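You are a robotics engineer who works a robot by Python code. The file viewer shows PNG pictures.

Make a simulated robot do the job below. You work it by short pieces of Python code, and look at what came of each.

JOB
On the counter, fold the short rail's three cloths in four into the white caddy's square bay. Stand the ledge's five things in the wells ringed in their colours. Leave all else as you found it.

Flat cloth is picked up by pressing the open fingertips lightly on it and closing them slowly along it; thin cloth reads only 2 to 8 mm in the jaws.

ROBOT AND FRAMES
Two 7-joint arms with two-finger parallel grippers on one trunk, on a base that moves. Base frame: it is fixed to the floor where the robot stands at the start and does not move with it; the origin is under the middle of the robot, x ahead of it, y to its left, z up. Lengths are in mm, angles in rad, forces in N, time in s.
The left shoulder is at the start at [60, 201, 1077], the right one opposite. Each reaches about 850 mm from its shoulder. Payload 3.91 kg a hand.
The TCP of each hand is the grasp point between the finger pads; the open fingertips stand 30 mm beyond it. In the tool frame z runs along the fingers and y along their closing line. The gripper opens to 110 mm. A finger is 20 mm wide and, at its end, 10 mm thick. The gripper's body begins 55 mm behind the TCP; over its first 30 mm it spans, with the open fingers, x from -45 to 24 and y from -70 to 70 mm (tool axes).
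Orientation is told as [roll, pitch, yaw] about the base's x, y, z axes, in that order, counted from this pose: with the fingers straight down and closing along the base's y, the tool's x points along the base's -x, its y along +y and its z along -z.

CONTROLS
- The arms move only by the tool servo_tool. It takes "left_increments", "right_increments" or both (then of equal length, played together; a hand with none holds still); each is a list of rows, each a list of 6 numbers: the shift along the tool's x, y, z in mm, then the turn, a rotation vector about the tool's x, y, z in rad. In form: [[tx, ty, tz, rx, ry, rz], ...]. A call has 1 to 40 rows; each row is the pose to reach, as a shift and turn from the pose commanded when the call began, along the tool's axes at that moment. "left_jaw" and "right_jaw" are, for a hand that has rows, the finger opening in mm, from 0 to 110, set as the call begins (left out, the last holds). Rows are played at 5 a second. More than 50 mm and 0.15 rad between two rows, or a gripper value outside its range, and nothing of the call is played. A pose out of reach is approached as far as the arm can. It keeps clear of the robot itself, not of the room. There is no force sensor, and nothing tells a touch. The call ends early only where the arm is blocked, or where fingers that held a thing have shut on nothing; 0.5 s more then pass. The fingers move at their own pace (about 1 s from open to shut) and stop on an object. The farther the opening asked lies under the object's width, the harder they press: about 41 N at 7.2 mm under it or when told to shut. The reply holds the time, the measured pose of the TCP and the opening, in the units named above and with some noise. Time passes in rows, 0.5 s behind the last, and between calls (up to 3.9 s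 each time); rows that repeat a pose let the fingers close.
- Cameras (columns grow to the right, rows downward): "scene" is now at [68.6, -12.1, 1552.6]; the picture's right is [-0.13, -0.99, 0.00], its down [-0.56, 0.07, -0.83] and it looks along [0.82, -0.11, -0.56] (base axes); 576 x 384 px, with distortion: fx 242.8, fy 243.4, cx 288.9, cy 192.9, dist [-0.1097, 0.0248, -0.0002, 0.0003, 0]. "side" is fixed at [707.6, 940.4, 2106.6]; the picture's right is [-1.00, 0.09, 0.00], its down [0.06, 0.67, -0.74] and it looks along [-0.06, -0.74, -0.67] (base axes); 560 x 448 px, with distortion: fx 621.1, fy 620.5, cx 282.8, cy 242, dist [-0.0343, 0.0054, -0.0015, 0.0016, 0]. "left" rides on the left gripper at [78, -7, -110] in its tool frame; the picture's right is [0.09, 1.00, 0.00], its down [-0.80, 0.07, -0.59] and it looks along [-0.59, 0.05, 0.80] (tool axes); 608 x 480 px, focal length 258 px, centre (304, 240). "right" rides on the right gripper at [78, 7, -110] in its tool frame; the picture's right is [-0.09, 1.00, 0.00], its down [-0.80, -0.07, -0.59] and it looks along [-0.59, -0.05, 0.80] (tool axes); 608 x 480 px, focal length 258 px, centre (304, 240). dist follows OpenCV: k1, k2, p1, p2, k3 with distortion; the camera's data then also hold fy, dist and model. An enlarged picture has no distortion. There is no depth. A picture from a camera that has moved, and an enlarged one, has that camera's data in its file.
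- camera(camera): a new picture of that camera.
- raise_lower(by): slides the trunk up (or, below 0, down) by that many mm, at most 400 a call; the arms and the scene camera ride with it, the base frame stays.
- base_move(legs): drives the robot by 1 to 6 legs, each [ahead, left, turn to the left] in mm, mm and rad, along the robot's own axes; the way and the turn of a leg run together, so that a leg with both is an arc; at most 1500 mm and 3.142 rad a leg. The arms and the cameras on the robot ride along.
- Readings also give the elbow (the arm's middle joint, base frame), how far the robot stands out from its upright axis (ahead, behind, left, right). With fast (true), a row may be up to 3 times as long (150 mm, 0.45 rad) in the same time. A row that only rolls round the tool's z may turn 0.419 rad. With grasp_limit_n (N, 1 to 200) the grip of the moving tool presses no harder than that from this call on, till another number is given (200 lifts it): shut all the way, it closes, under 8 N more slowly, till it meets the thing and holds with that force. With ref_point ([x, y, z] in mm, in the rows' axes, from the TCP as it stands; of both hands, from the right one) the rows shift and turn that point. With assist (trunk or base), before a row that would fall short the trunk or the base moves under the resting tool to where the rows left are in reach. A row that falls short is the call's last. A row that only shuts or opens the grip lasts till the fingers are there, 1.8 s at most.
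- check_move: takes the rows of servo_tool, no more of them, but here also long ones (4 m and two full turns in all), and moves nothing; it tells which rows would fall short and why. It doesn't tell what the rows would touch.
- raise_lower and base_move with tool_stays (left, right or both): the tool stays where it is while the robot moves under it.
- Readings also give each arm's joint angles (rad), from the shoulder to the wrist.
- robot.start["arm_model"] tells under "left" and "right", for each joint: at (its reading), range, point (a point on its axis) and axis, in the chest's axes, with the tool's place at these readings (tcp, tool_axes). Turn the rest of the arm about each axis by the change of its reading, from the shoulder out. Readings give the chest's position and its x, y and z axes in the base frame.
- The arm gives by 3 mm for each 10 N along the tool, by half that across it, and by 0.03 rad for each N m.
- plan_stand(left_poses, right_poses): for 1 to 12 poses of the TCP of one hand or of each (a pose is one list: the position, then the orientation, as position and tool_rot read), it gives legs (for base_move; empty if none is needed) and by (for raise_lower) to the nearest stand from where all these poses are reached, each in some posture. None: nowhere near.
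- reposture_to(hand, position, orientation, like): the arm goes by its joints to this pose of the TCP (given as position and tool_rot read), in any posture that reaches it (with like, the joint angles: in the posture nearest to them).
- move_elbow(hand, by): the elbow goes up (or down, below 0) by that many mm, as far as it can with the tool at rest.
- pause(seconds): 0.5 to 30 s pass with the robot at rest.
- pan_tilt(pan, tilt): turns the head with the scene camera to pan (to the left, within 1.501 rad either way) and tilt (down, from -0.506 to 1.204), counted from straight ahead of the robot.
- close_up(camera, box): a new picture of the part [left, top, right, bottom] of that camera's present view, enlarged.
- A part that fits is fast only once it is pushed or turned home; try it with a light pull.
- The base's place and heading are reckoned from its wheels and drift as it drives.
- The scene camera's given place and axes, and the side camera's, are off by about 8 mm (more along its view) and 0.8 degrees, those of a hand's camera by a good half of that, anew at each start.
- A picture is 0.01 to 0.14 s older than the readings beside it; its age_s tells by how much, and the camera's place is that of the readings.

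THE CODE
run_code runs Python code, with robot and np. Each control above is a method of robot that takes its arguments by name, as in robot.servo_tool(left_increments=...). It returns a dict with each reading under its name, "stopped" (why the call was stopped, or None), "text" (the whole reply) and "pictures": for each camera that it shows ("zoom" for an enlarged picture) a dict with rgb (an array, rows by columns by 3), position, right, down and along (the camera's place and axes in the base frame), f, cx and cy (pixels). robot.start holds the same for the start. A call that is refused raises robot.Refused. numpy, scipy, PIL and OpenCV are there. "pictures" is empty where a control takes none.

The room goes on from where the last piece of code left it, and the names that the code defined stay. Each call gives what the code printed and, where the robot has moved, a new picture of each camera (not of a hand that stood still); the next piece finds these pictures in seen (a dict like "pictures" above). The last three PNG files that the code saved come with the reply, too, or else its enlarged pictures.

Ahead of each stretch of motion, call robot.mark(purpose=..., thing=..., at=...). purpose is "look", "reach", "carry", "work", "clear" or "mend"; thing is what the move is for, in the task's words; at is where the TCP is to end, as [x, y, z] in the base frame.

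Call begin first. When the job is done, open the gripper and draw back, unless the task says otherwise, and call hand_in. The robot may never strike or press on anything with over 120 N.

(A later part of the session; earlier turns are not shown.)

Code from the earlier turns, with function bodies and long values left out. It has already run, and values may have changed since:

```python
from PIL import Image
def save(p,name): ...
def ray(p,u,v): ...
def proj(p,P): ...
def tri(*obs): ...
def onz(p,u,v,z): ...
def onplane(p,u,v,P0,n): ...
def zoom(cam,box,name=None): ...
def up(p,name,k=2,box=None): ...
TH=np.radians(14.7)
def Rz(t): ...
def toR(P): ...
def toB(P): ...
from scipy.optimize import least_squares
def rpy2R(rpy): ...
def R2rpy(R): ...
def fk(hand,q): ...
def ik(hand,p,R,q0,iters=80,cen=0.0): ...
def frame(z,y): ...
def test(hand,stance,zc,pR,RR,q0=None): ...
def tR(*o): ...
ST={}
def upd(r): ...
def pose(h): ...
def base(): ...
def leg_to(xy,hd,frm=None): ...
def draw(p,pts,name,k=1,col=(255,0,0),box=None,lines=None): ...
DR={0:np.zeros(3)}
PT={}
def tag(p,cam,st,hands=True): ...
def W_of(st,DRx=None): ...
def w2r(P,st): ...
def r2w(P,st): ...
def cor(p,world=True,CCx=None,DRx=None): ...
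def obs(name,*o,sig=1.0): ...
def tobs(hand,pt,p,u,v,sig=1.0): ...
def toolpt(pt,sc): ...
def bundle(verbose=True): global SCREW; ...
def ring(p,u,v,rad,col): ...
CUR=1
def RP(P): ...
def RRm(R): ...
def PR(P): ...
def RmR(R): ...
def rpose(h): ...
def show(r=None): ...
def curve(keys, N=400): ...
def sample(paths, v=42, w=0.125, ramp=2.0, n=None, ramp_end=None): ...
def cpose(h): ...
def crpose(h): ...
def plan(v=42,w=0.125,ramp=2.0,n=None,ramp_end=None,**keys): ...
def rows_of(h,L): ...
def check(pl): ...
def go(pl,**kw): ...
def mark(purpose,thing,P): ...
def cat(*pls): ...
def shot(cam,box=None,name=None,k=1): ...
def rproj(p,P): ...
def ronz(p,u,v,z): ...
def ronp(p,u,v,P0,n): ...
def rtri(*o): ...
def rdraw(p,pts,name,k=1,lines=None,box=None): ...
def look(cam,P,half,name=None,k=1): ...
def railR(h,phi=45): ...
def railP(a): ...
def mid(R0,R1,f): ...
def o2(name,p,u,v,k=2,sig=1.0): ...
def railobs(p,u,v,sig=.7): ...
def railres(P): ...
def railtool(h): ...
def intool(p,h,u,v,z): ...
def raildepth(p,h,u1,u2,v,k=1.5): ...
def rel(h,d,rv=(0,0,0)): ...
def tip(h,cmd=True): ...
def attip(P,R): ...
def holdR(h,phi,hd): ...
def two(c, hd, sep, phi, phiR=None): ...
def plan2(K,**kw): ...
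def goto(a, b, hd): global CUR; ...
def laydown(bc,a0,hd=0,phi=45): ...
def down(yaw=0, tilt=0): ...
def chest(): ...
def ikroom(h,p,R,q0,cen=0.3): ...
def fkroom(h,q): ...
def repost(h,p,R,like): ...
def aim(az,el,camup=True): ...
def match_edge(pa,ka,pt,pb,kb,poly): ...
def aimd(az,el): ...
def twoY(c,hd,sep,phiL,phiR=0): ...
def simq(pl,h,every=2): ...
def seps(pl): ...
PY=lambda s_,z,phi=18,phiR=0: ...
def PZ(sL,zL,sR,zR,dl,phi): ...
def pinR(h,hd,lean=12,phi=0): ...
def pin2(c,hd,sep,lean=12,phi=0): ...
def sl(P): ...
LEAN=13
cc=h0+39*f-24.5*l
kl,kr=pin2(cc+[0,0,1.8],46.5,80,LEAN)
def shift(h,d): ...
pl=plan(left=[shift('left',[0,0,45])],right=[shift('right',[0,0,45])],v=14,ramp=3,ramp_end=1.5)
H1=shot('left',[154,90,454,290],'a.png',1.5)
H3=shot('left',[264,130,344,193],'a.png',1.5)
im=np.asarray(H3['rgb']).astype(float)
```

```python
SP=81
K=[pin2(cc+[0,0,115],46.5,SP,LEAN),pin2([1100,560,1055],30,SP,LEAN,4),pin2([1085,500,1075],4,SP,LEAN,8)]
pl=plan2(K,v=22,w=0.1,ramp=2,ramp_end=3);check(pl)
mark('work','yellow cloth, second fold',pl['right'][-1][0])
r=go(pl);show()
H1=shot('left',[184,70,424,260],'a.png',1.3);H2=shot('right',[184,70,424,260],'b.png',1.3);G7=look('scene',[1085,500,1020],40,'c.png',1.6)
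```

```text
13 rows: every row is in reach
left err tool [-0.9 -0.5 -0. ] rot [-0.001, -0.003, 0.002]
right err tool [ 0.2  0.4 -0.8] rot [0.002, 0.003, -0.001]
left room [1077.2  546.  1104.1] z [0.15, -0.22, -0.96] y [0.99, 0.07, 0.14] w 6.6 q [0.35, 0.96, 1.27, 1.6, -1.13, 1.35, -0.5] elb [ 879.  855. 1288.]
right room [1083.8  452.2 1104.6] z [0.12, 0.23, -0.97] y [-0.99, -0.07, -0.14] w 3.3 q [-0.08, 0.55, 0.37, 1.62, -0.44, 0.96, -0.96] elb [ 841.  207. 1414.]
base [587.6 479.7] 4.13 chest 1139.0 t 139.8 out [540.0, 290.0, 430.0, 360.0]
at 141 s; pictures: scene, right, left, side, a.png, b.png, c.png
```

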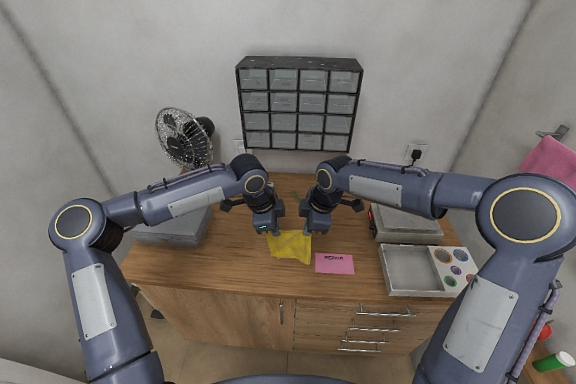

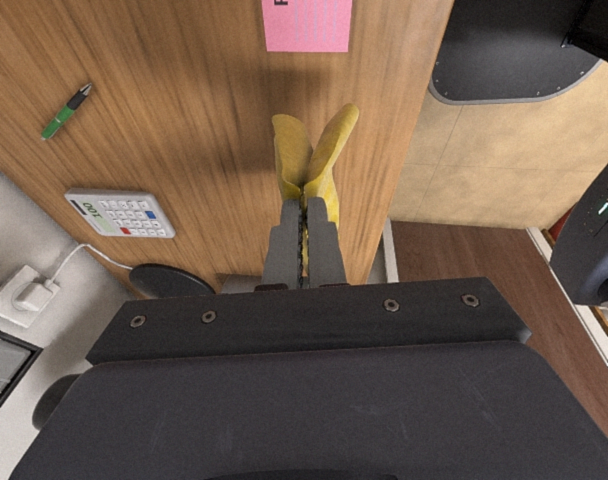

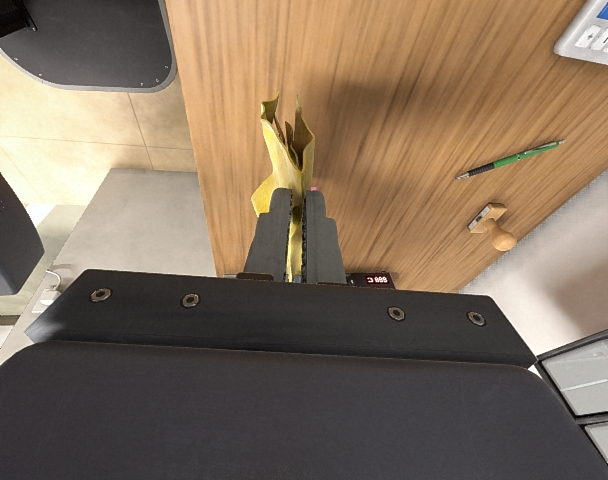

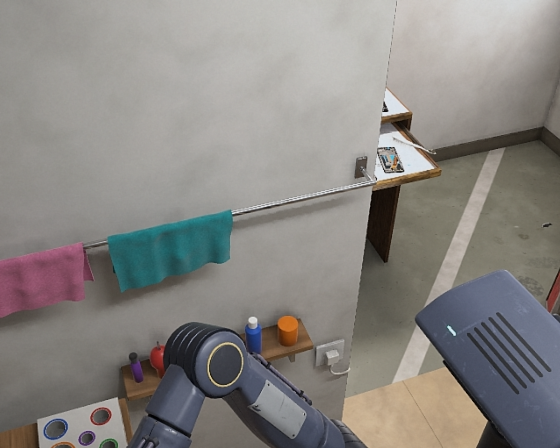

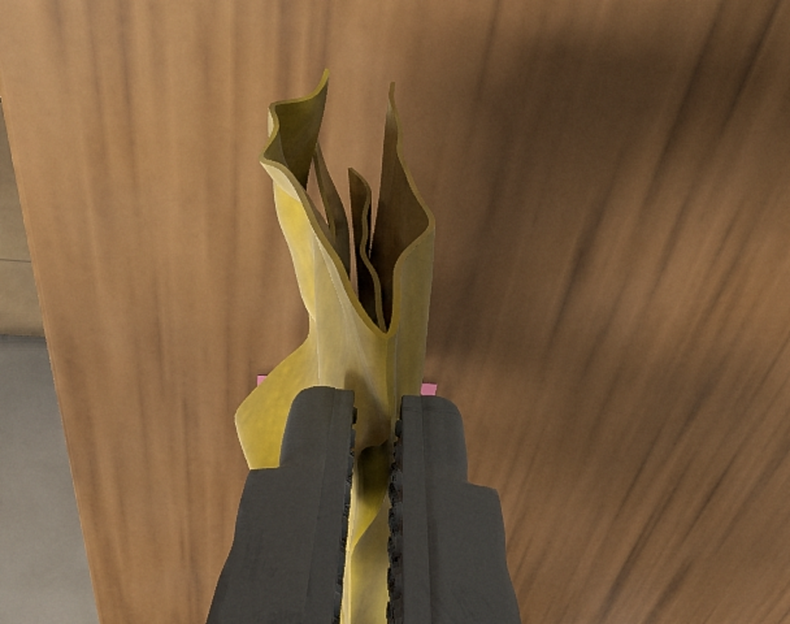

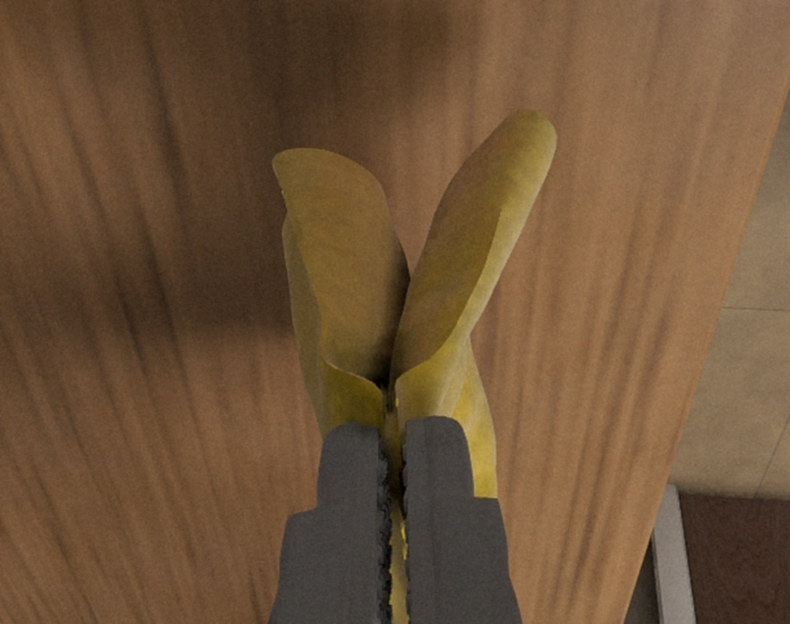

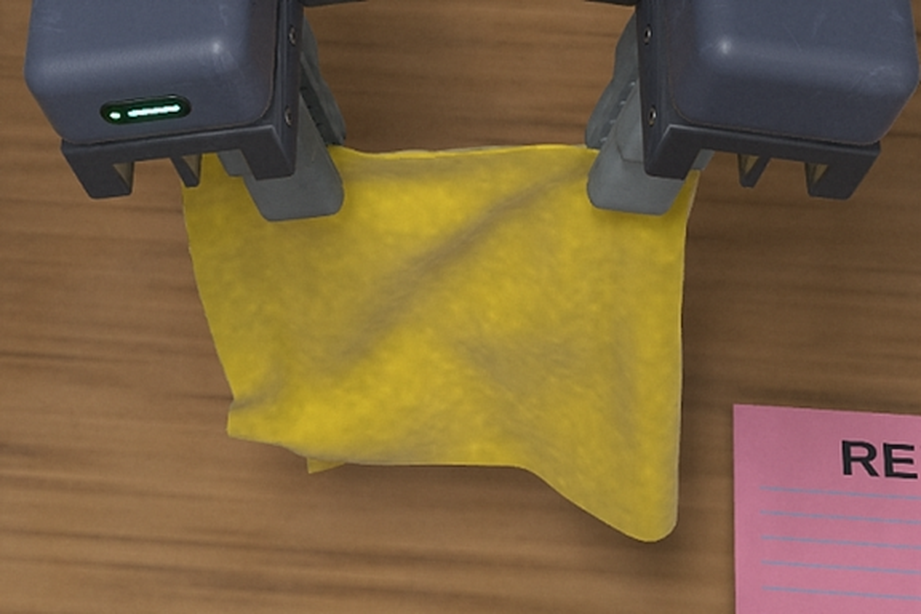

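```python
mark('carry','yellow cloth to the square bay',[1085,270,1104])
r=goto(598,325,0)
E0=shot('scene',None,'a.png',2)
def preds(p,k=2,names=None):
    out={}
    for n in (names or PT):
        if n.startswith(('rl','y_','yel_')): continue
        X=toR(PT[n]);q=cor(p)
        if (PT[n]-q['position'])@q['along']<50: continue
        uv=rproj(p,X)
        if 0<uv[0]<p['rgb'].shape[1] and 0<uv[1]<p['rgb'].shape[0]: out[n]=(k*uv).round().astype(int).tolist()
    return out
E1=look('scene',[1080,30,930],75,'b.png',2);print(preds(E1))
E2=look('scene',[1250,500,905],90,'c.png',2);print(preds(E2))
```

```text
leg [4.836, -155.023, -0.072]
left room [1091.4  354.2 1103.9] z [0.14, -0.23, -0.96] y [0.99, -0.0, 0.14] w 6.6 q [0.35, 0.96, 1.27, 1.6, -1.13, 1.35, -0.5] elb [ 915.  677. 1288.]
right room [1091.6  259.9 1103.9] z [0.13, 0.23, -0.97] y [-0.99, -0.0, -0.14] w 3.3 q [-0.08, 0.55, 0.38, 1.62, -0.44, 0.96, -0.97] elb [ 833.   33. 1414.]
base [597.3 318. ] -0.11 chest 1139.0 t 142.4 out [540.0, 290.0, 430.0, 360.0]
{'cFM': [504, 191], 'cFR': [797, 190], 'cNM': [610, 529], 'cNR': [956, 529], 'cNRb': [923, 567], 'ledge_farfront': [986, 620], 'w_blue': [747, 251], 'w_green': [650, 446], 'w_orange': [612, 259], 'w_purple': [700, 364], 'w_red': [827, 437]}
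{'calc_blue': [403, 224], 'calc_red': [366, 153], 'card_FL': [709, 522], 'card_NL': [695, 645], 'pen_end': [613, 140], 'pen_tip': [693, 262], 'card_FR': [935, 523], 'card_NR': [938, 648]}
at 143 s; pictures: scene, right, left, side, a.png, b.png, c.png
```

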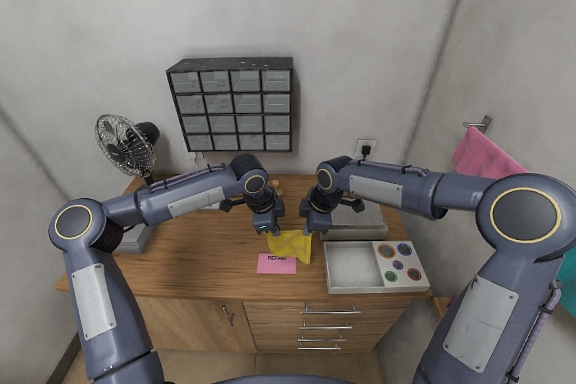

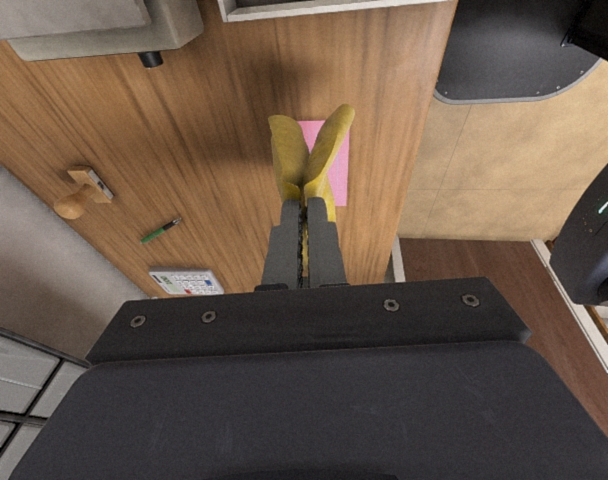

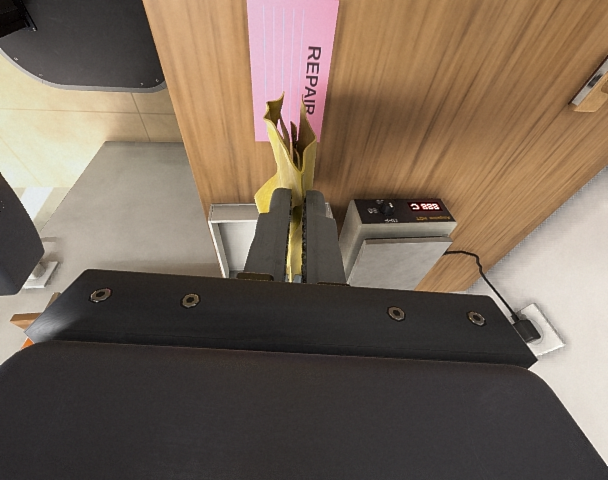

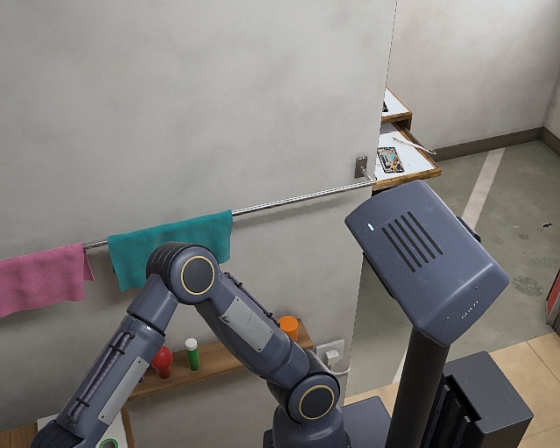

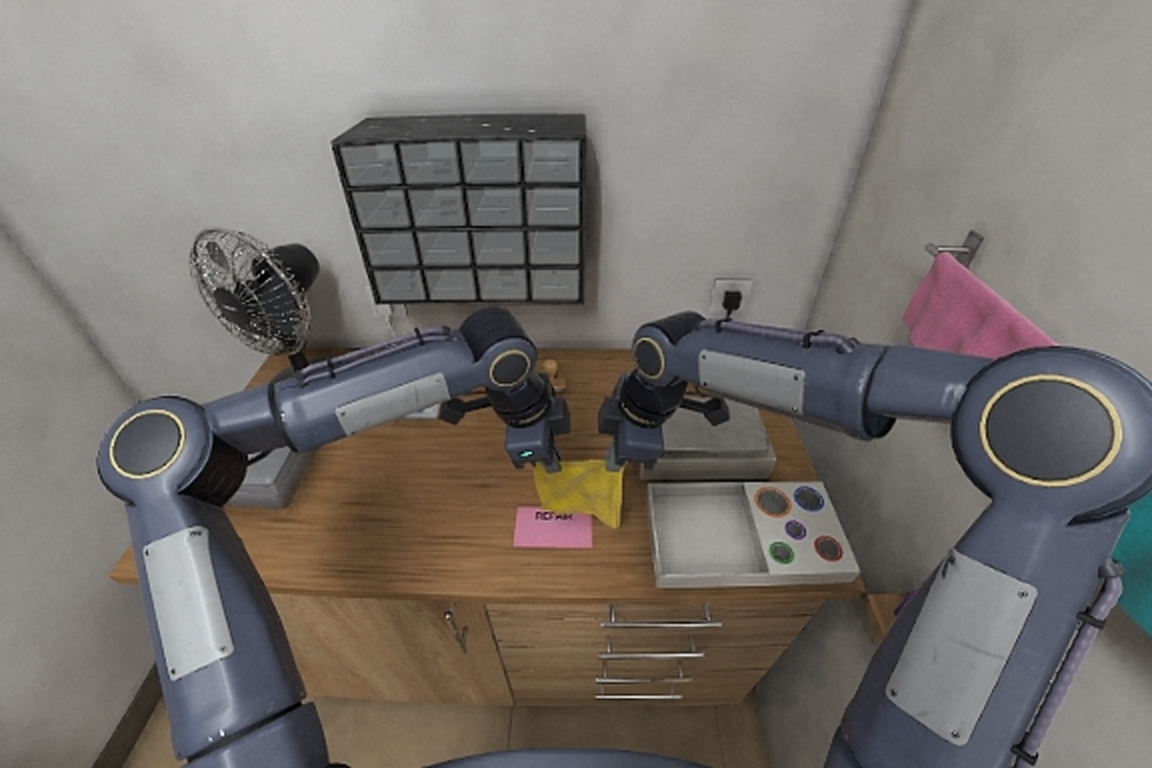

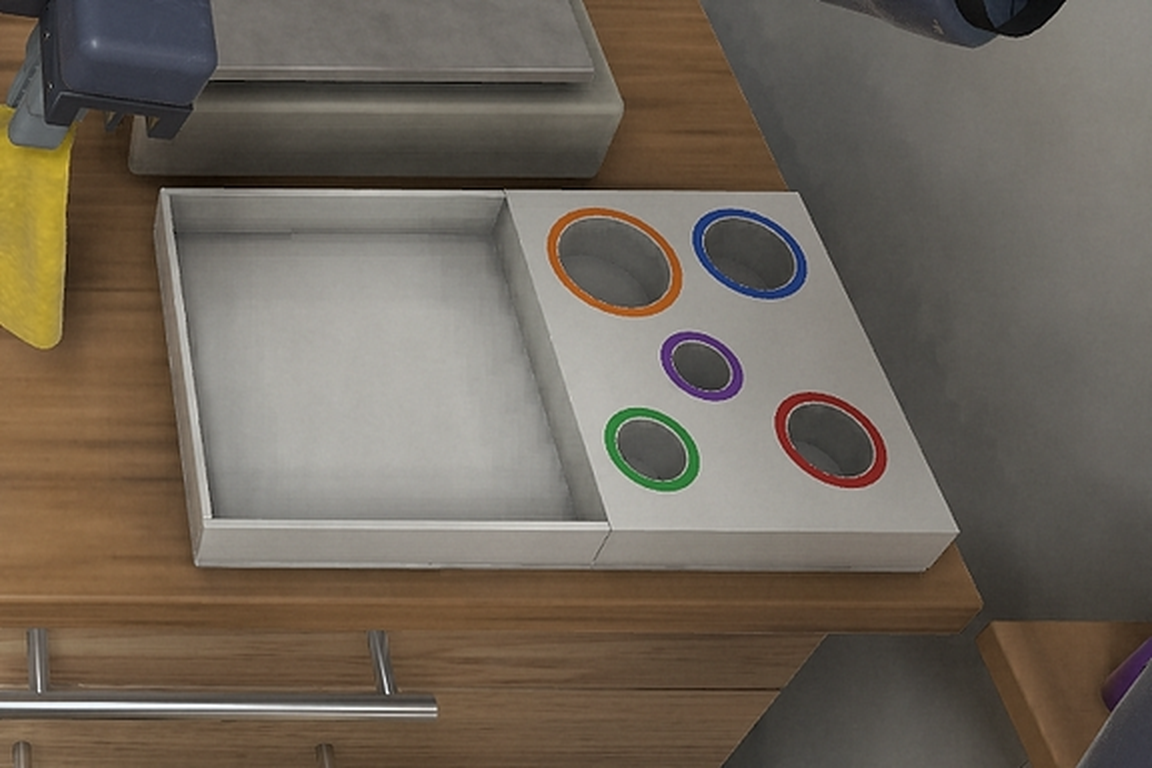

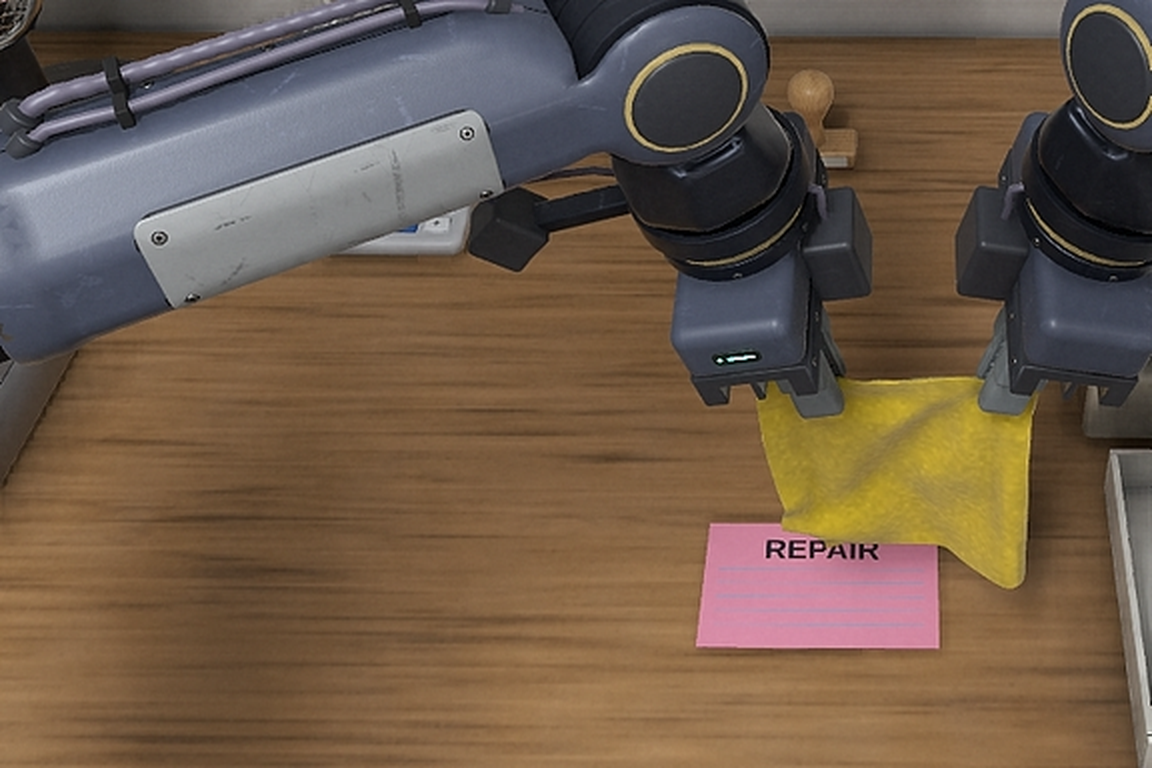

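```python
def locate(L,add=True):
    def res(d):
        D=dict(DR);D[CUR]=d
        return np.concatenate([(proj(cor(p,True,None,D),PT[n])-np.array([u,v])/k)/p['f']*np.linalg.norm(PT[n]-cor(p,True,None,D)['position']) for n,p,u,v,k in L])
    o=least_squares(res,DR[CUR],x_scale=[1,1,.002],loss='soft_l1');print('shift',(o.x-DR[CUR])[:2],round(np.degrees(o.x[2]-DR[CUR][2]),2),'res mm',np.linalg.norm(o.fun.reshape(-1,2),axis=1))
    DR[CUR]=o.x
    if add:
        for n,p,u,v,k in L: obs(n,(p,u/k,v/k))
L=[(n,E1,u,v,2) for n,(u,v) in dict(cFM=(505,190),cFR=(798,192),cNM=(610,531),cNR=(959,532),cNRb=(926,570),ledge_farfront=(992,622),w_blue=(750,254),w_green=(652,449),w_orange=(615,262),w_purple=(702,366),w_red=(831,440)).items()]
L+=[(n,E2,u,v,2) for n,(u,v) in dict(card_FL=(710,523),card_NL=(696,647),card_NR=(940,649)).items()]
locate(L)
for n,(u,v) in dict(FLi=(171,196),FMi=(508,196),NLi=(213,519),NMi=(605,520),NLo=(203,530)).items(): print(n,ronz(E1,u/2,v/2,934.3))
FLf=shot('left');FRf=shot('right')
print('hp base near-left',rtri((E1,132/2,172/2),(FLf,347,222)),ronz(E1,132/2,174/2,903),ronz(E1,597/2,177/2,903))
print('plate near-left/right', rtri((FLf,364,239),(FRf,150,22)))
tL,tR=tip('left',False),tip('right',False);print(tL,tR)
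print('near-right corner',rtri((E2,1015/2,588/2),(FRf,349,104)),'near-left top corner',rtri((E2,783/2,530/2),(FLf,262,102)))
```

```text
shift [0.9 0.7] 0.03 res mm [1.6 0.6 1.  0.1 0.3 1.6 0.6 0.3 0.5 0.2 0.7 0.1 0.3 0.5]
FLi [1167.   190.5  934.3]
FMi [1168.5   27.2  934.3]
NLi [1003.7  191.3  934.3]
NMi [1004.5   29.7  934.3]
NLo [999.  196.  934.3]
hp base near-left (array([1179.5,  207.6,  948.6]), [7.6, 7.6]) [1204.5  203.1  903. ] [1204.7  -35.2  903. ]
plate near-left/right (array([1210.8,  187. ,  969.2]), [0.9, 0.9])
[1096.5  348.1 1075. ] [1096.6  267.4 1074.9]
near-right corner (array([1071.2,  255.2,  952.5]), [0.2, 0.2]) near-left top corner (array([1077.8,  370.4,  991. ]), [0.4, 0.4])
at 143 s; pictures: none, as the robot has not moved
```

```python
BB=101
K=[pin2([1130,200,1095],0,SP,LEAN,20),pin2([1168,BB,1085],0,SP,LEAN,28)]
pl=plan2(K,v=30,w=0.1,ramp=2,ramp_end=4)
keys=[pin2([1168,BB,1085],0,SP,LEAN,28),pin2([1160,BB,1030],0,SP,LEAN,28),pin2([1090,BB,965],0,SP,LEAN,28),pin2([1038,BB,928],0,SP,LEAN,25)]
p2=sample({'left':curve([k[0] for k in keys]),'right':curve([k[1] for k in keys])},v=18,ramp=2,ramp_end=3)
check(cat(pl,p2));simq(cat(pl,p2),'left',4);simq(cat(pl,p2),'right',4)
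```

```text
26 rows: every row is in reach
left ([0.3, 1.0, 1.3, 1.6, -1.1, 1.3, -0.5], [920.0, 672.0, 1287.0], 0)
left ([0.0, 1.0, 1.2, 1.5, -1.3, 1.3, -0.4], [949.0, 590.0, 1293.0], 0)
left ([-0.2, 1.2, 1.0, 1.2, -1.5, 1.2, -0.3], [962.0, 503.0, 1283.0], 0)
left ([-0.2, 1.2, 1.0, 1.2, -1.5, 1.2, -0.3], [965.0, 492.0, 1275.0], 0)
left ([-0.2, 1.3, 1.0, 1.4, -1.6, 1.1, -0.1], [971.0, 497.0, 1261.0], 0)
left ([-0.2, 1.3, 0.9, 1.6, -1.7, 1.1, 0.1], [974.0, 494.0, 1253.0], 0)
left ([-0.2, 1.3, 0.9, 1.7, -1.8, 1.1, 0.3], [976.0, 486.0, 1244.0], 0)
left ([-0.2, 1.3, 0.9, 1.7, -1.8, 1.1, 0.3], [976.0, 485.0, 1243.0], 0)
right ([-0.1, 0.5, 0.4, 1.6, -0.4, 1.0, -1.0], [834.0, 30.0, 1414.0], 0)
right ([0.2, 0.4, 0.4, 1.7, -0.4, 0.8, -1.2], [794.0, -9.0, 1421.0], 0)
right ([0.4, 0.4, 0.4, 1.7, -0.3, 0.7, -1.6], [779.0, -38.0, 1413.0], 0)
right ([0.5, 0.4, 0.4, 1.7, -0.3, 0.6, -1.6], [782.0, -45.0, 1408.0], 0)
right ([0.5, 0.5, 0.4, 1.8, -0.4, 0.4, -1.6], [788.0, -53.0, 1400.0], 0)
right ([0.5, 0.4, 0.3, 2.0, -0.4, 0.2, -1.6], [783.0, -58.0, 1399.0], 0)
right ([0.6, 0.5, 0.2, 2.2, -0.5, 0.1, -1.6], [784.0, -61.0, 1397.0], 0)
right ([0.6, 0.5, 0.2, 2.2, -0.5, 0.1, -1.6], [784.0, -61.0, 1397.0], 0)
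at 143 s; pictures: scene, side
```

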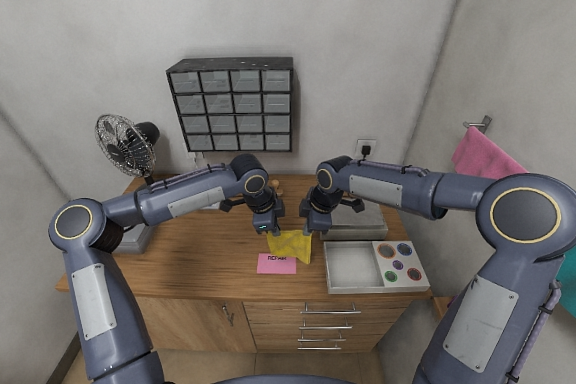

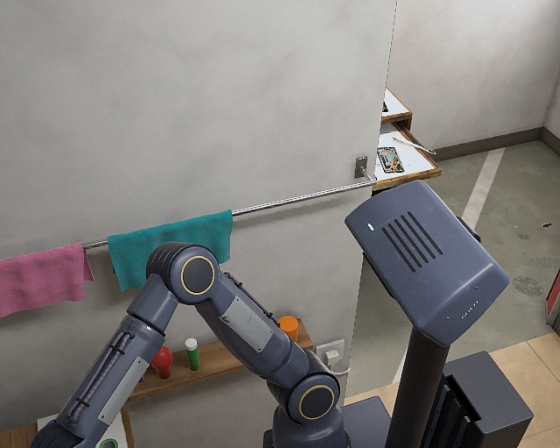

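```python
mark('carry','yellow cloth to the square bay',pl['right'][-1][0])
r=go(pl);show()
H1=shot('left',[184,50,424,240],'a.png',1.3);H2=shot('right',[204,50,444,240],'b.png',1.3);G7=look('scene',[1150,110,1000],45,'c.png',1.6)
```

```text
left err tool [ 0.7  0.2 -0.4] rot [0.0, 0.003, 0.001]
right err tool [-1.  -0.  -0.4] rot [-0.0, -0.001, 0.002]
left room [1154.3  149.  1111.1] z [0.46, -0.22, -0.86] y [0.88, -0.0, 0.47] w 3.3 q [-0.25, 1.19, 1.02, 1.19, -1.5, 1.22, -0.31] elb [ 959.  492. 1285.]
right room [1154.    54.6 1111.4] z [0.46, 0.23, -0.86] y [-0.88, 0.0, -0.47] w 3.3 q [0.45, 0.4, 0.42, 1.65, -0.32, 0.65, -1.6] elb [ 776.  -42. 1413.]
base [598.3 318.5] 0.03 chest 1139.9 t 146.9 out [580.0, 290.0, 290.0, 430.0]
at 147 s; pictures: scene, right, left, side, a.png, b.png, c.png
```

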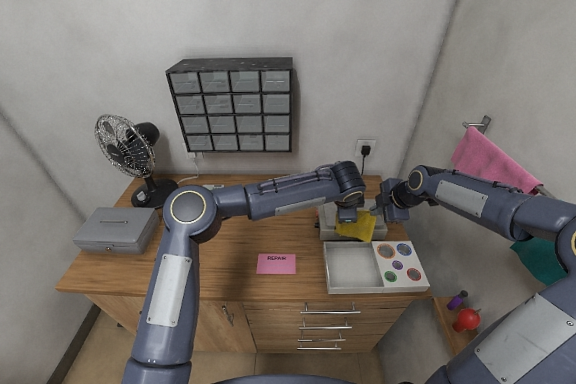

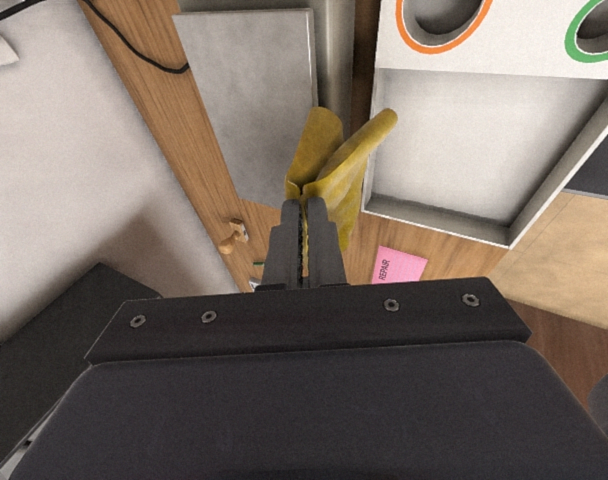

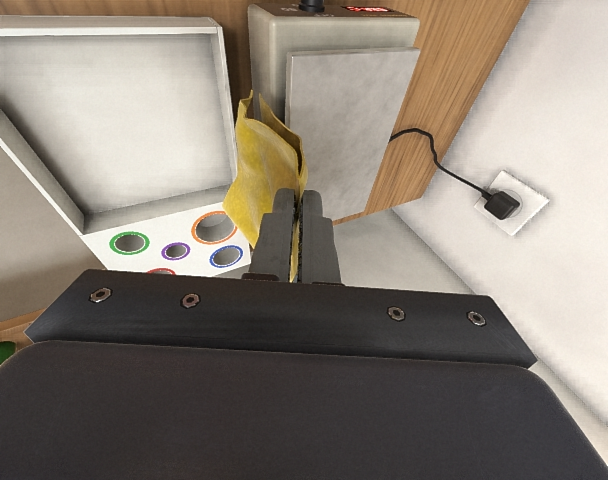

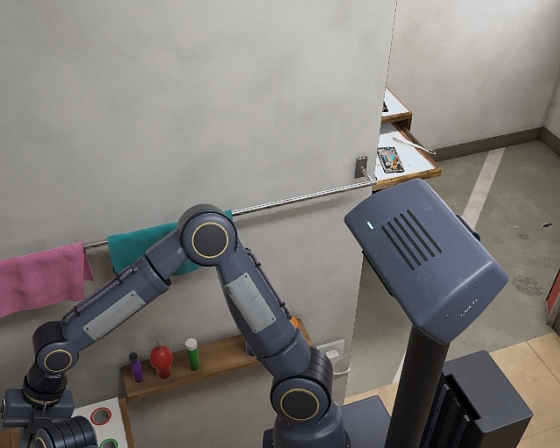

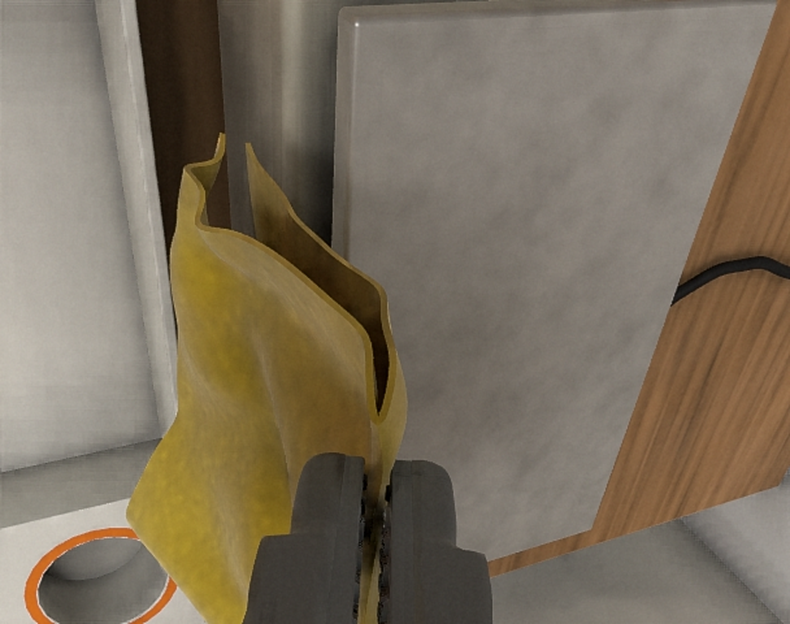

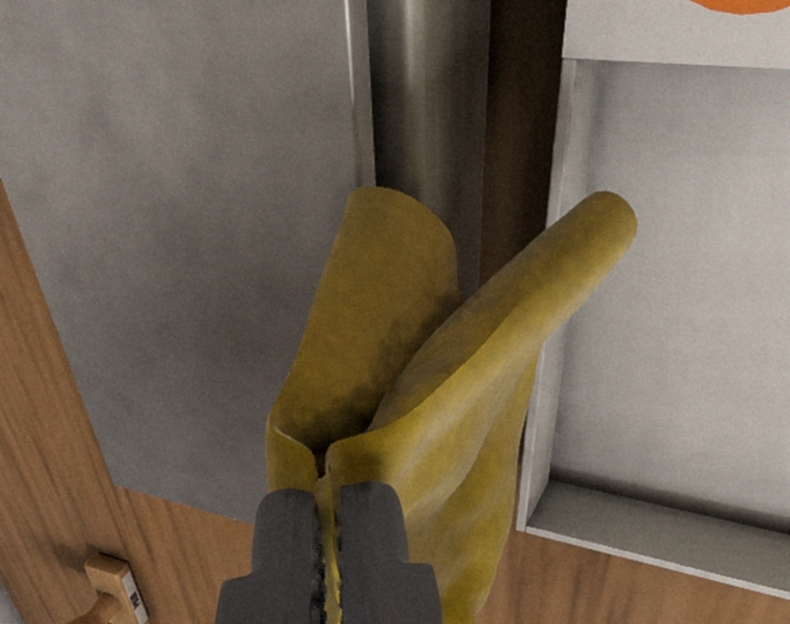

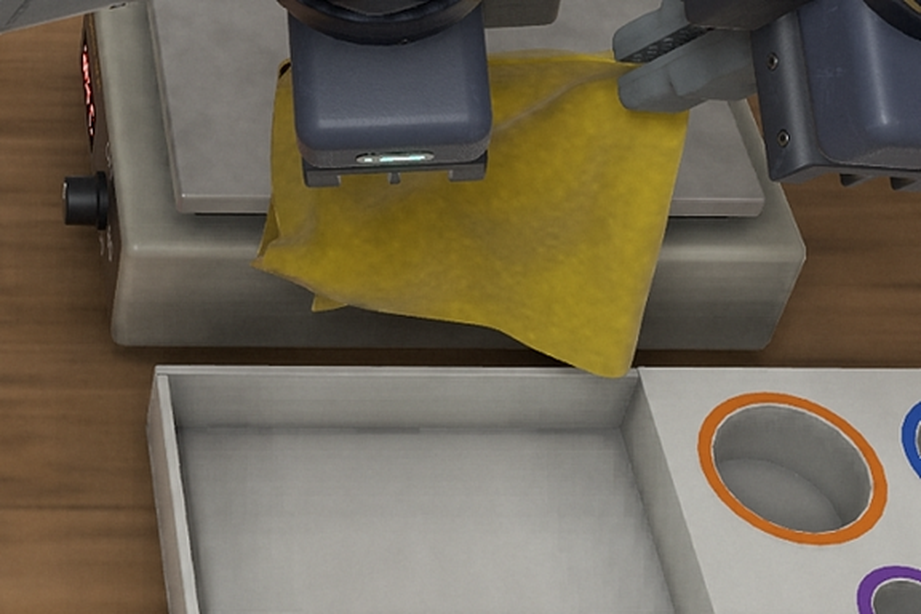

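```python
print('nearR',rtri((H2,615/1.3,196/1.3),(G7,618/1.6,378/1.6)),rtri((H1,127/1.3,515/1.3),(G7,618/1.6,378/1.6)))
print('nearL bend',rtri((H1,185/1.3,167/1.3),(G7,251/1.6,266/1.6)))
for z in(960,970,980): print(z,'farR',ronz(H2,358/1.3,188/1.3,z),'farL',ronz(H1,247/1.3,145/1.3,z),'nearLc',ronz(H1,222/1.3,134/1.3,z),'inner',ronz(G7,313/1.6,310/1.6,z))
FRf=shot('right');FLf=shot('left')
print('bay corners R cam',ronz(FRf,377,68,934.3),ronz(FRf,365,208,934.3),ronz(FRf,510,246,934.3),'L cam',ronz(FLf,216,28,934.3),ronz(FLf,85,231,934.3))
```

```text
nearR (array([1148. ,   48.4,  962. ]), [1.2, 1.2]) (array([1141.3,   50.8,  969.2]), [0.1, 0.1])
nearL bend (array([1162. ,  170.1, 1001.3]), [2.3, 2.3])
960 farR [1221.1   55.3  960. ] farL [1190.8  154.4  960. ] nearLc [1184.3  157.5  960. ] inner [1175.9  144.   960. ]
970 farR [1216.    50.7  970. ] farL [1187.3  158.3  970. ] nearLc [1181.1  161.3  970. ] inner [1167.8  146.7  970. ]
980 farR [1211.    46.1  980. ] farL [1183.9  162.3  980. ] nearLc [1178.   165.2  980. ] inner [1159.8  149.3  980. ]
bay corners R cam [1171.    28.8  934.3] [1167.3  187.2  934.3] [1004.7  190.2  934.3] L cam [1168.   193.5  934.3] [1008.6   31.7  934.3]
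at 147 s; pictures: none, as the robot has not moved
```

```python
def seg(keys,**kw): return sample({'left':curve([k[0] for k in keys]),'right':curve([k[1] for k in keys])},**kw)
PB=lambda a,z,phi,b=None:pin2([a,BB if b is None else b,z],0,SP,LEAN,phi)
pl=plan2([PB(1040,1095,8),PB(965,1085,-3),PB(962,1040,-6)],v=30,w=0.1,ramp=2,ramp_end=3)
p2=seg([PB(962,1040,-6),PB(1015,1028,-8),PB(1078,975,-12),PB(1130,930,-15)],v=17,ramp=2,ramp_end=3)
check(cat(pl,p2));simq(cat(pl,p2),'left',4);simq(cat(pl,p2),'right',4)
```

```text
25 rows: every row is in reach
left ([-0.2, 1.2, 1.0, 1.2, -1.5, 1.2, -0.3], [961.0, 491.0, 1285.0], 0)
left ([-0.2, 1.2, 1.2, 1.3, -1.2, 1.4, -0.2], [957.0, 501.0, 1294.0], 0)
left ([-0.2, 1.2, 1.2, 1.5, -1.1, 1.4, -0.0], [970.0, 506.0, 1266.0], 0)
left ([-0.2, 1.3, 1.2, 1.4, -1.1, 1.4, -0.1], [976.0, 503.0, 1250.0], 0)
left ([-0.2, 1.4, 1.1, 1.1, -1.1, 1.4, -0.3], [984.0, 488.0, 1217.0], 0)
left ([-0.2, 1.5, 1.1, 0.8, -1.1, 1.5, -0.5], [987.0, 459.0, 1181.0], 0)
left ([-0.3, 1.6, 1.1, 0.6, -1.1, 1.5, -0.7], [981.0, 427.0, 1159.0], 0)
right ([0.4, 0.4, 0.4, 1.7, -0.3, 0.7, -1.6], [775.0, -42.0, 1414.0], 0)
right ([0.5, 0.2, 0.4, 1.8, -0.2, 1.0, -1.6], [722.0, -28.0, 1438.0], 0)
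right ([0.5, 0.2, 0.4, 1.9, -0.2, 1.1, -1.6], [723.0, -30.0, 1437.0], 0)
right ([0.5, 0.3, 0.4, 1.8, -0.3, 1.1, -1.5], [760.0, -41.0, 1420.0], 0)
right ([0.4, 0.6, 0.3, 1.6, -0.3, 1.2, -1.5], [826.0, -50.0, 1381.0], 0)
right ([0.4, 0.8, 0.3, 1.4, -0.4, 1.3, -1.5], [884.0, -45.0, 1331.0], 0)
right ([0.3, 0.9, 0.3, 1.2, -0.4, 1.3, -1.5], [916.0, -37.0, 1295.0], 0)
at 147 s; pictures: scene, side
```

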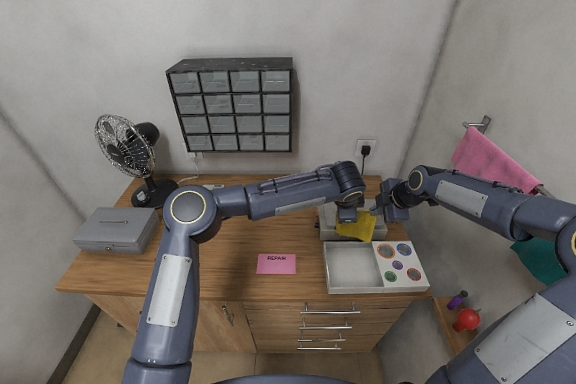

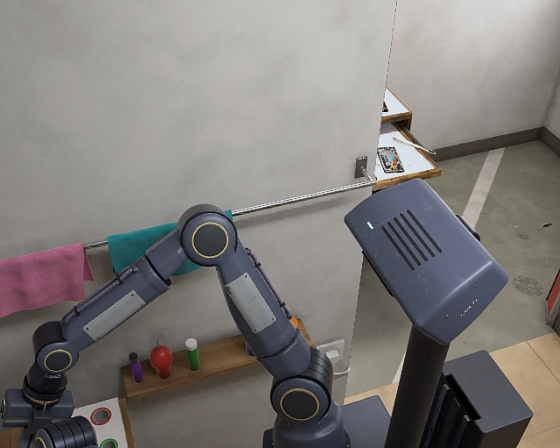

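```python
full=cat(pl,p2)
mark('carry','yellow cloth into the square bay',full['right'][-1][0])
r=go(full);show()
H1=shot('left',[104,70,404,300],'a.png',1.4);H2=shot('right',[204,70,504,300],'b.png',1.4);G7=look('scene',[1085,110,930],45,'c.png',1.6)
```

```text
left err tool [0.3 0.2 0.5] rot [-0.003, 0.002, 0.003]
right err tool [-0.9  0.   0.2] rot [-0.001, -0.002, -0.003]
left room [1137.6  148.5  957.6] z [-0.25, -0.22, -0.94] y [0.97, -0.0, -0.26] w 3.0 q [-0.28, 1.6, 1.08, 0.59, -1.06, 1.54, -0.7] elb [ 980.  430. 1162.]
right room [1137.5   54.7  958.3] z [-0.25, 0.23, -0.94] y [-0.97, -0.0, 0.26] w 3.3 q [0.34, 0.93, 0.28, 1.18, -0.38, 1.32, -1.48] elb [ 913.  -34. 1298.]
base [598.3 318.5] 0.03 chest 1138.4 t 152.6 out [650.0, 290.0, 290.0, 430.0]
at 153 s; pictures: scene, right, left, side, a.png, b.png, c.png
```

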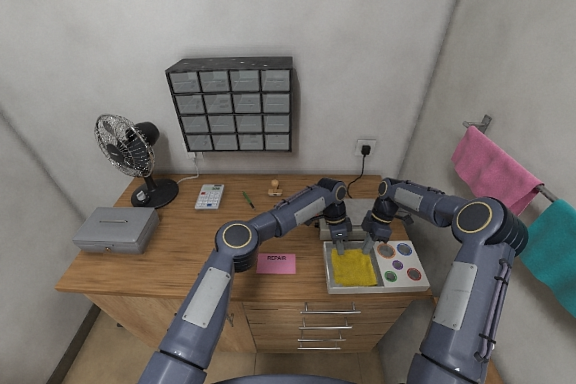

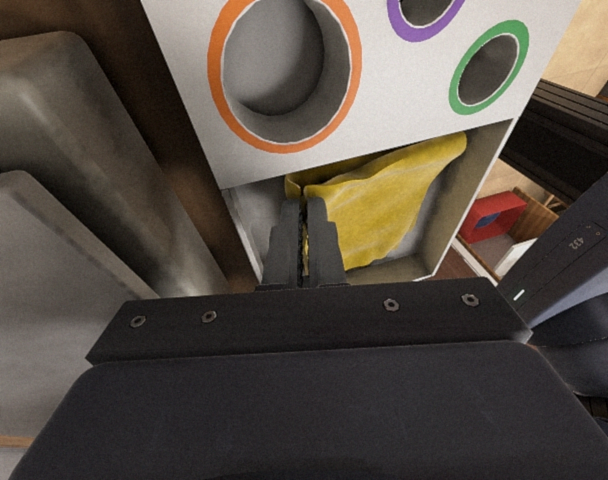

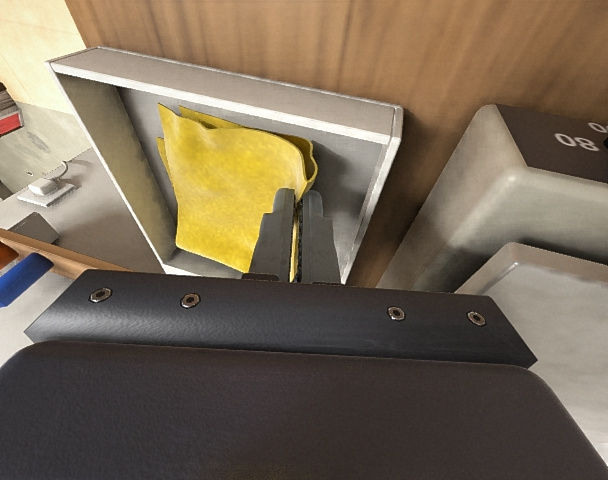

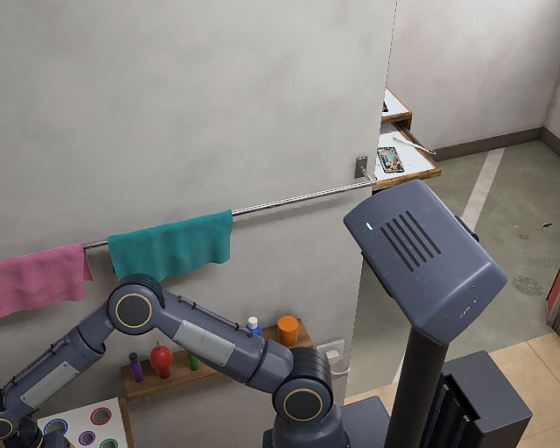

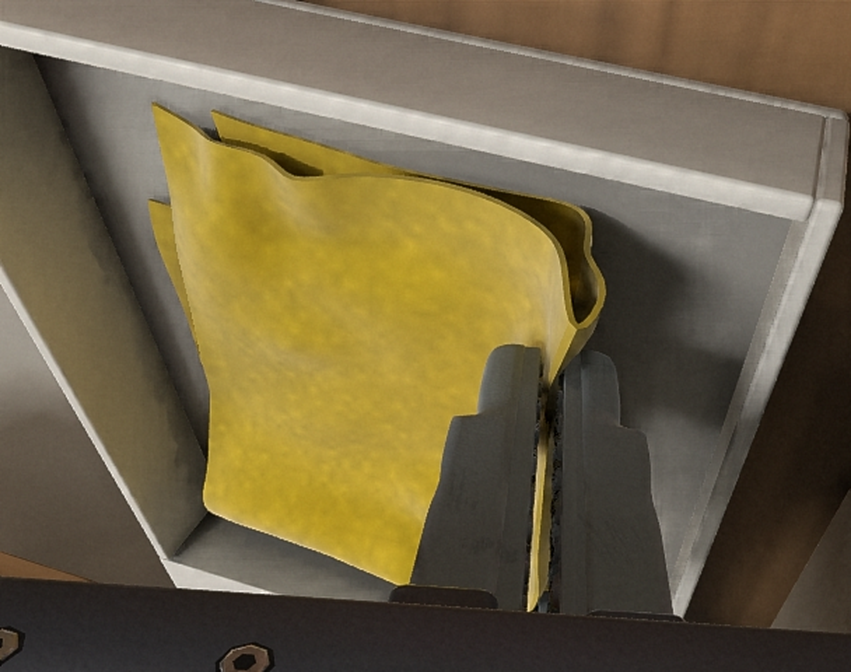

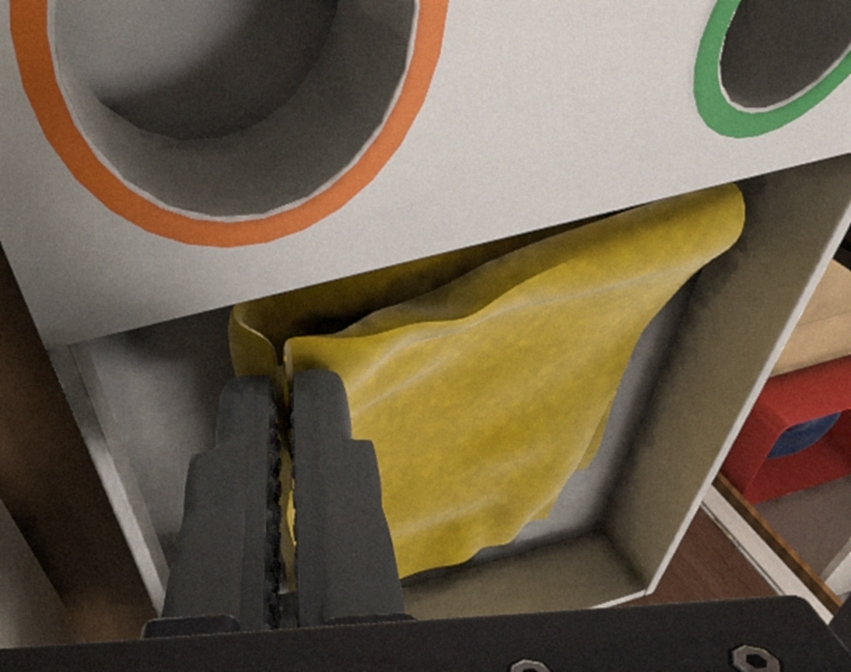

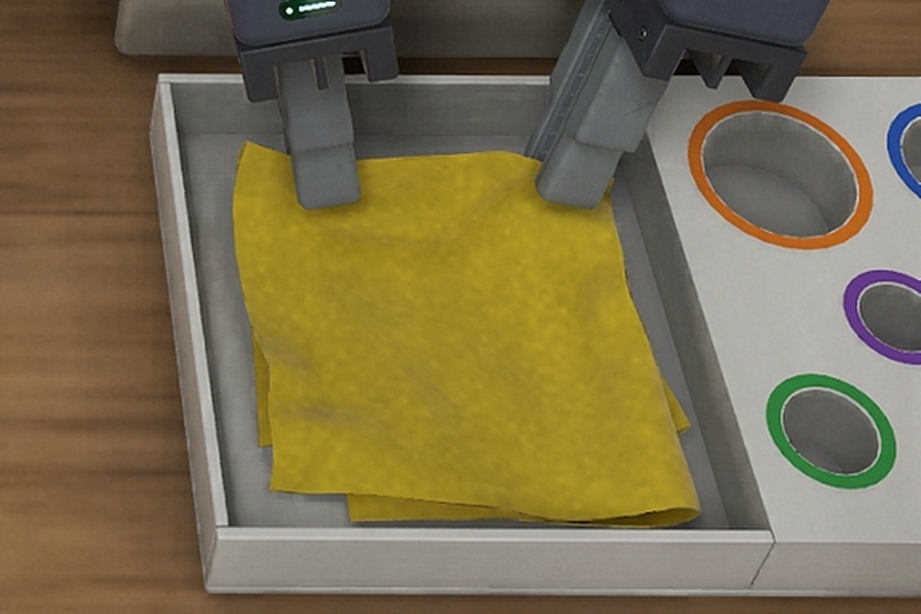

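```python
def base_room():
    b=base();return np.r_[PR([b[0],b[1],0])[:2],np.degrees(b[2]+DR[CUR][2]-TH)]
def from_stance(k,st):
    # pose k, meant for stance st, carried back to where the base is now
    b=base_room();R=Rz(np.radians(b[2]-st[2]));return np.r_[b[:2],0]+R@(k[0]-np.r_[st[:2],0]),R@k[1]
def ready(aL,aR,st,back=60,phi=48):
    return [from_stance(attip(railP(a)-45*railR(h,phi)[:,2]+[0,back,15],railR(h,phi)),st) for h,a in(('left',aL),('right',aR))]
stT=np.array([598,325,-55.])
rdy=ready(919,721,stT);print(rdy[0][0],rdy[1][0])
hold={h:[crpose(h)]*2 for h in('left','right')}
up1=PB(1142,985,-15);up2=pin2([1110,150,1120],-8,130,8,5)
pl=cat(hold,plan2([up1,up2,rdy],v=42,w=0.13,ramp=5,ramp_end=3))
check(pl);simq(pl,'left',4);simq(pl,'right',3)
```

```text
[1088.6  367.3 1403.9] [ 975.3  205.  1403.9]
19 rows: every row is in reach
left ([-0.3, 1.6, 1.1, 0.6, -1.1, 1.5, -0.7], [982.0, 427.0, 1161.0], 0)
left ([-0.3, 1.6, 1.1, 0.5, -1.0, 1.6, -0.7], [979.0, 426.0, 1179.0], 0)
left ([-0.2, 1.2, 1.1, 1.0, -1.1, 1.6, -0.6], [967.0, 506.0, 1273.0], 0)
left ([0.0, 0.8, 1.3, 1.3, -1.1, 1.5, -0.8], [909.0, 602.0, 1348.0], 0)
left ([0.3, 0.6, 1.6, 1.3, -1.1, 1.4, -1.1], [839.0, 675.0, 1378.0], 0)
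left ([0.4, 0.6, 1.7, 1.3, -1.1, 1.3, -1.2], [830.0, 685.0, 1378.0], 0)
right ([0.3, 0.9, 0.3, 1.2, -0.4, 1.3, -1.5], [916.0, -35.0, 1296.0], 0)
right ([0.3, 0.9, 0.3, 1.2, -0.4, 1.4, -1.5], [913.0, -34.0, 1302.0], 0)
right ([0.3, 0.7, 0.3, 1.3, -0.4, 1.3, -1.4], [872.0, -29.0, 1356.0], 0)
right ([0.2, 0.3, 0.3, 1.5, -0.4, 1.2, -1.1], [773.0, -10.0, 1430.0], 0)
right ([-0.1, 0.1, 0.4, 1.7, -0.6, 1.3, -0.7], [696.0, 4.0, 1455.0], 0)
right ([-0.3, 0.1, 0.5, 1.6, -0.9, 1.6, -0.3], [688.0, 11.0, 1458.0], 0)
right ([-0.5, 0.2, 0.6, 1.5, -1.1, 1.8, -0.1], [708.0, 27.0, 1460.0], 0)
at 153 s; pictures: scene, side
```

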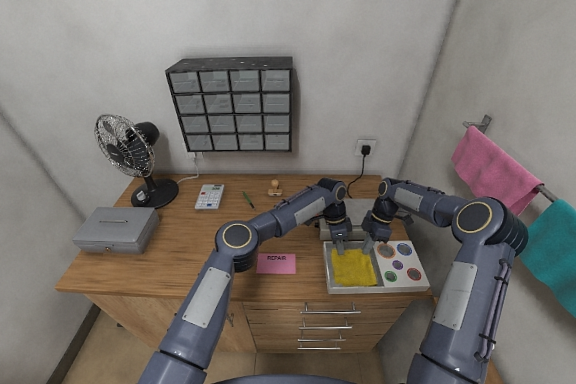

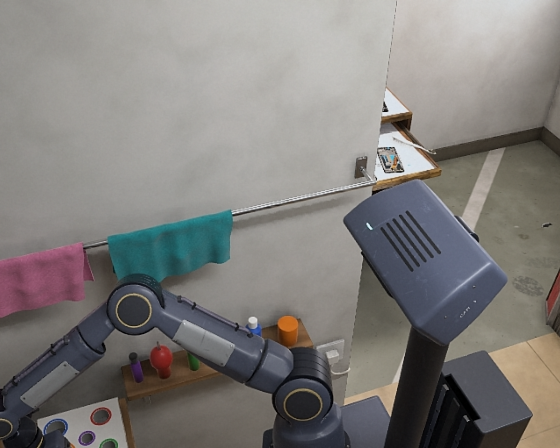

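```python
stT=np.array([590,388,-58.])
rdy=ready(919,721,stT,back=45);print(rdy[0][0],rdy[1][0])
up2=pin2([1135,150,1130],-8,130,8,5)
pl=cat(hold,plan2([up1,up2,rdy],v=42,w=0.13,ramp=5,ramp_end=3))
check(pl);simq(pl,'right',4)
mark('clear','yellow cloth',pl['right'][-1][0])
r=go(pl,left_jaw=20,right_jaw=20);show()
G7=look('scene',[1085,110,920],42,'c.png',1.8)
```

```text
[1155.8  358.4 1403.9] [1051.1  190.3 1403.9]
18 rows: every row is in reach
right ([0.3, 0.9, 0.3, 1.2, -0.4, 1.3, -1.5], [916.0, -35.0, 1296.0], 0)
right ([0.3, 0.9, 0.3, 1.2, -0.4, 1.4, -1.5], [907.0, -31.0, 1313.0], 0)
right ([0.2, 0.5, 0.3, 1.4, -0.4, 1.3, -1.3], [819.0, -15.0, 1405.0], 0)
right ([-0.1, 0.2, 0.3, 1.5, -0.7, 1.3, -0.7], [727.0, 12.0, 1452.0], 0)
right ([-0.5, 0.2, 0.4, 1.4, -1.1, 1.6, -0.3], [728.0, 37.0, 1459.0], 0)
right ([-0.5, 0.2, 0.4, 1.4, -1.2, 1.6, -0.3], [729.0, 39.0, 1460.0], 0)
left err tool [-0.3  0.  -0.4] rot [0.005, 0.002, 0.001]
right err tool [-0.2  0.7 -0.2] rot [0.003, -0.002, -0.002]
left room [1155.3  358.3 1404.2] z [0.63, -0.39, -0.67] y [0.57, -0.36, 0.74] w 20.1 q [0.17, 0.7, 1.49, 1.11, -1.23, 1.37, -1.26] elb [ 869.  646. 1369.]
right room [1050.7  190.8 1403.5] z [0.63, -0.39, -0.67] y [-0.57, 0.35, -0.75] w 20.4 q [-0.5, 0.23, 0.41, 1.37, -1.15, 1.64, -0.29] elb [ 725.   40. 1461.]
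base [598.3 318.5] 0.03 chest 1138.6 t 157.8 out [600.0, 290.0, 400.0, 360.0]
at 158 s; pictures: scene, right, left, side, c.png
```

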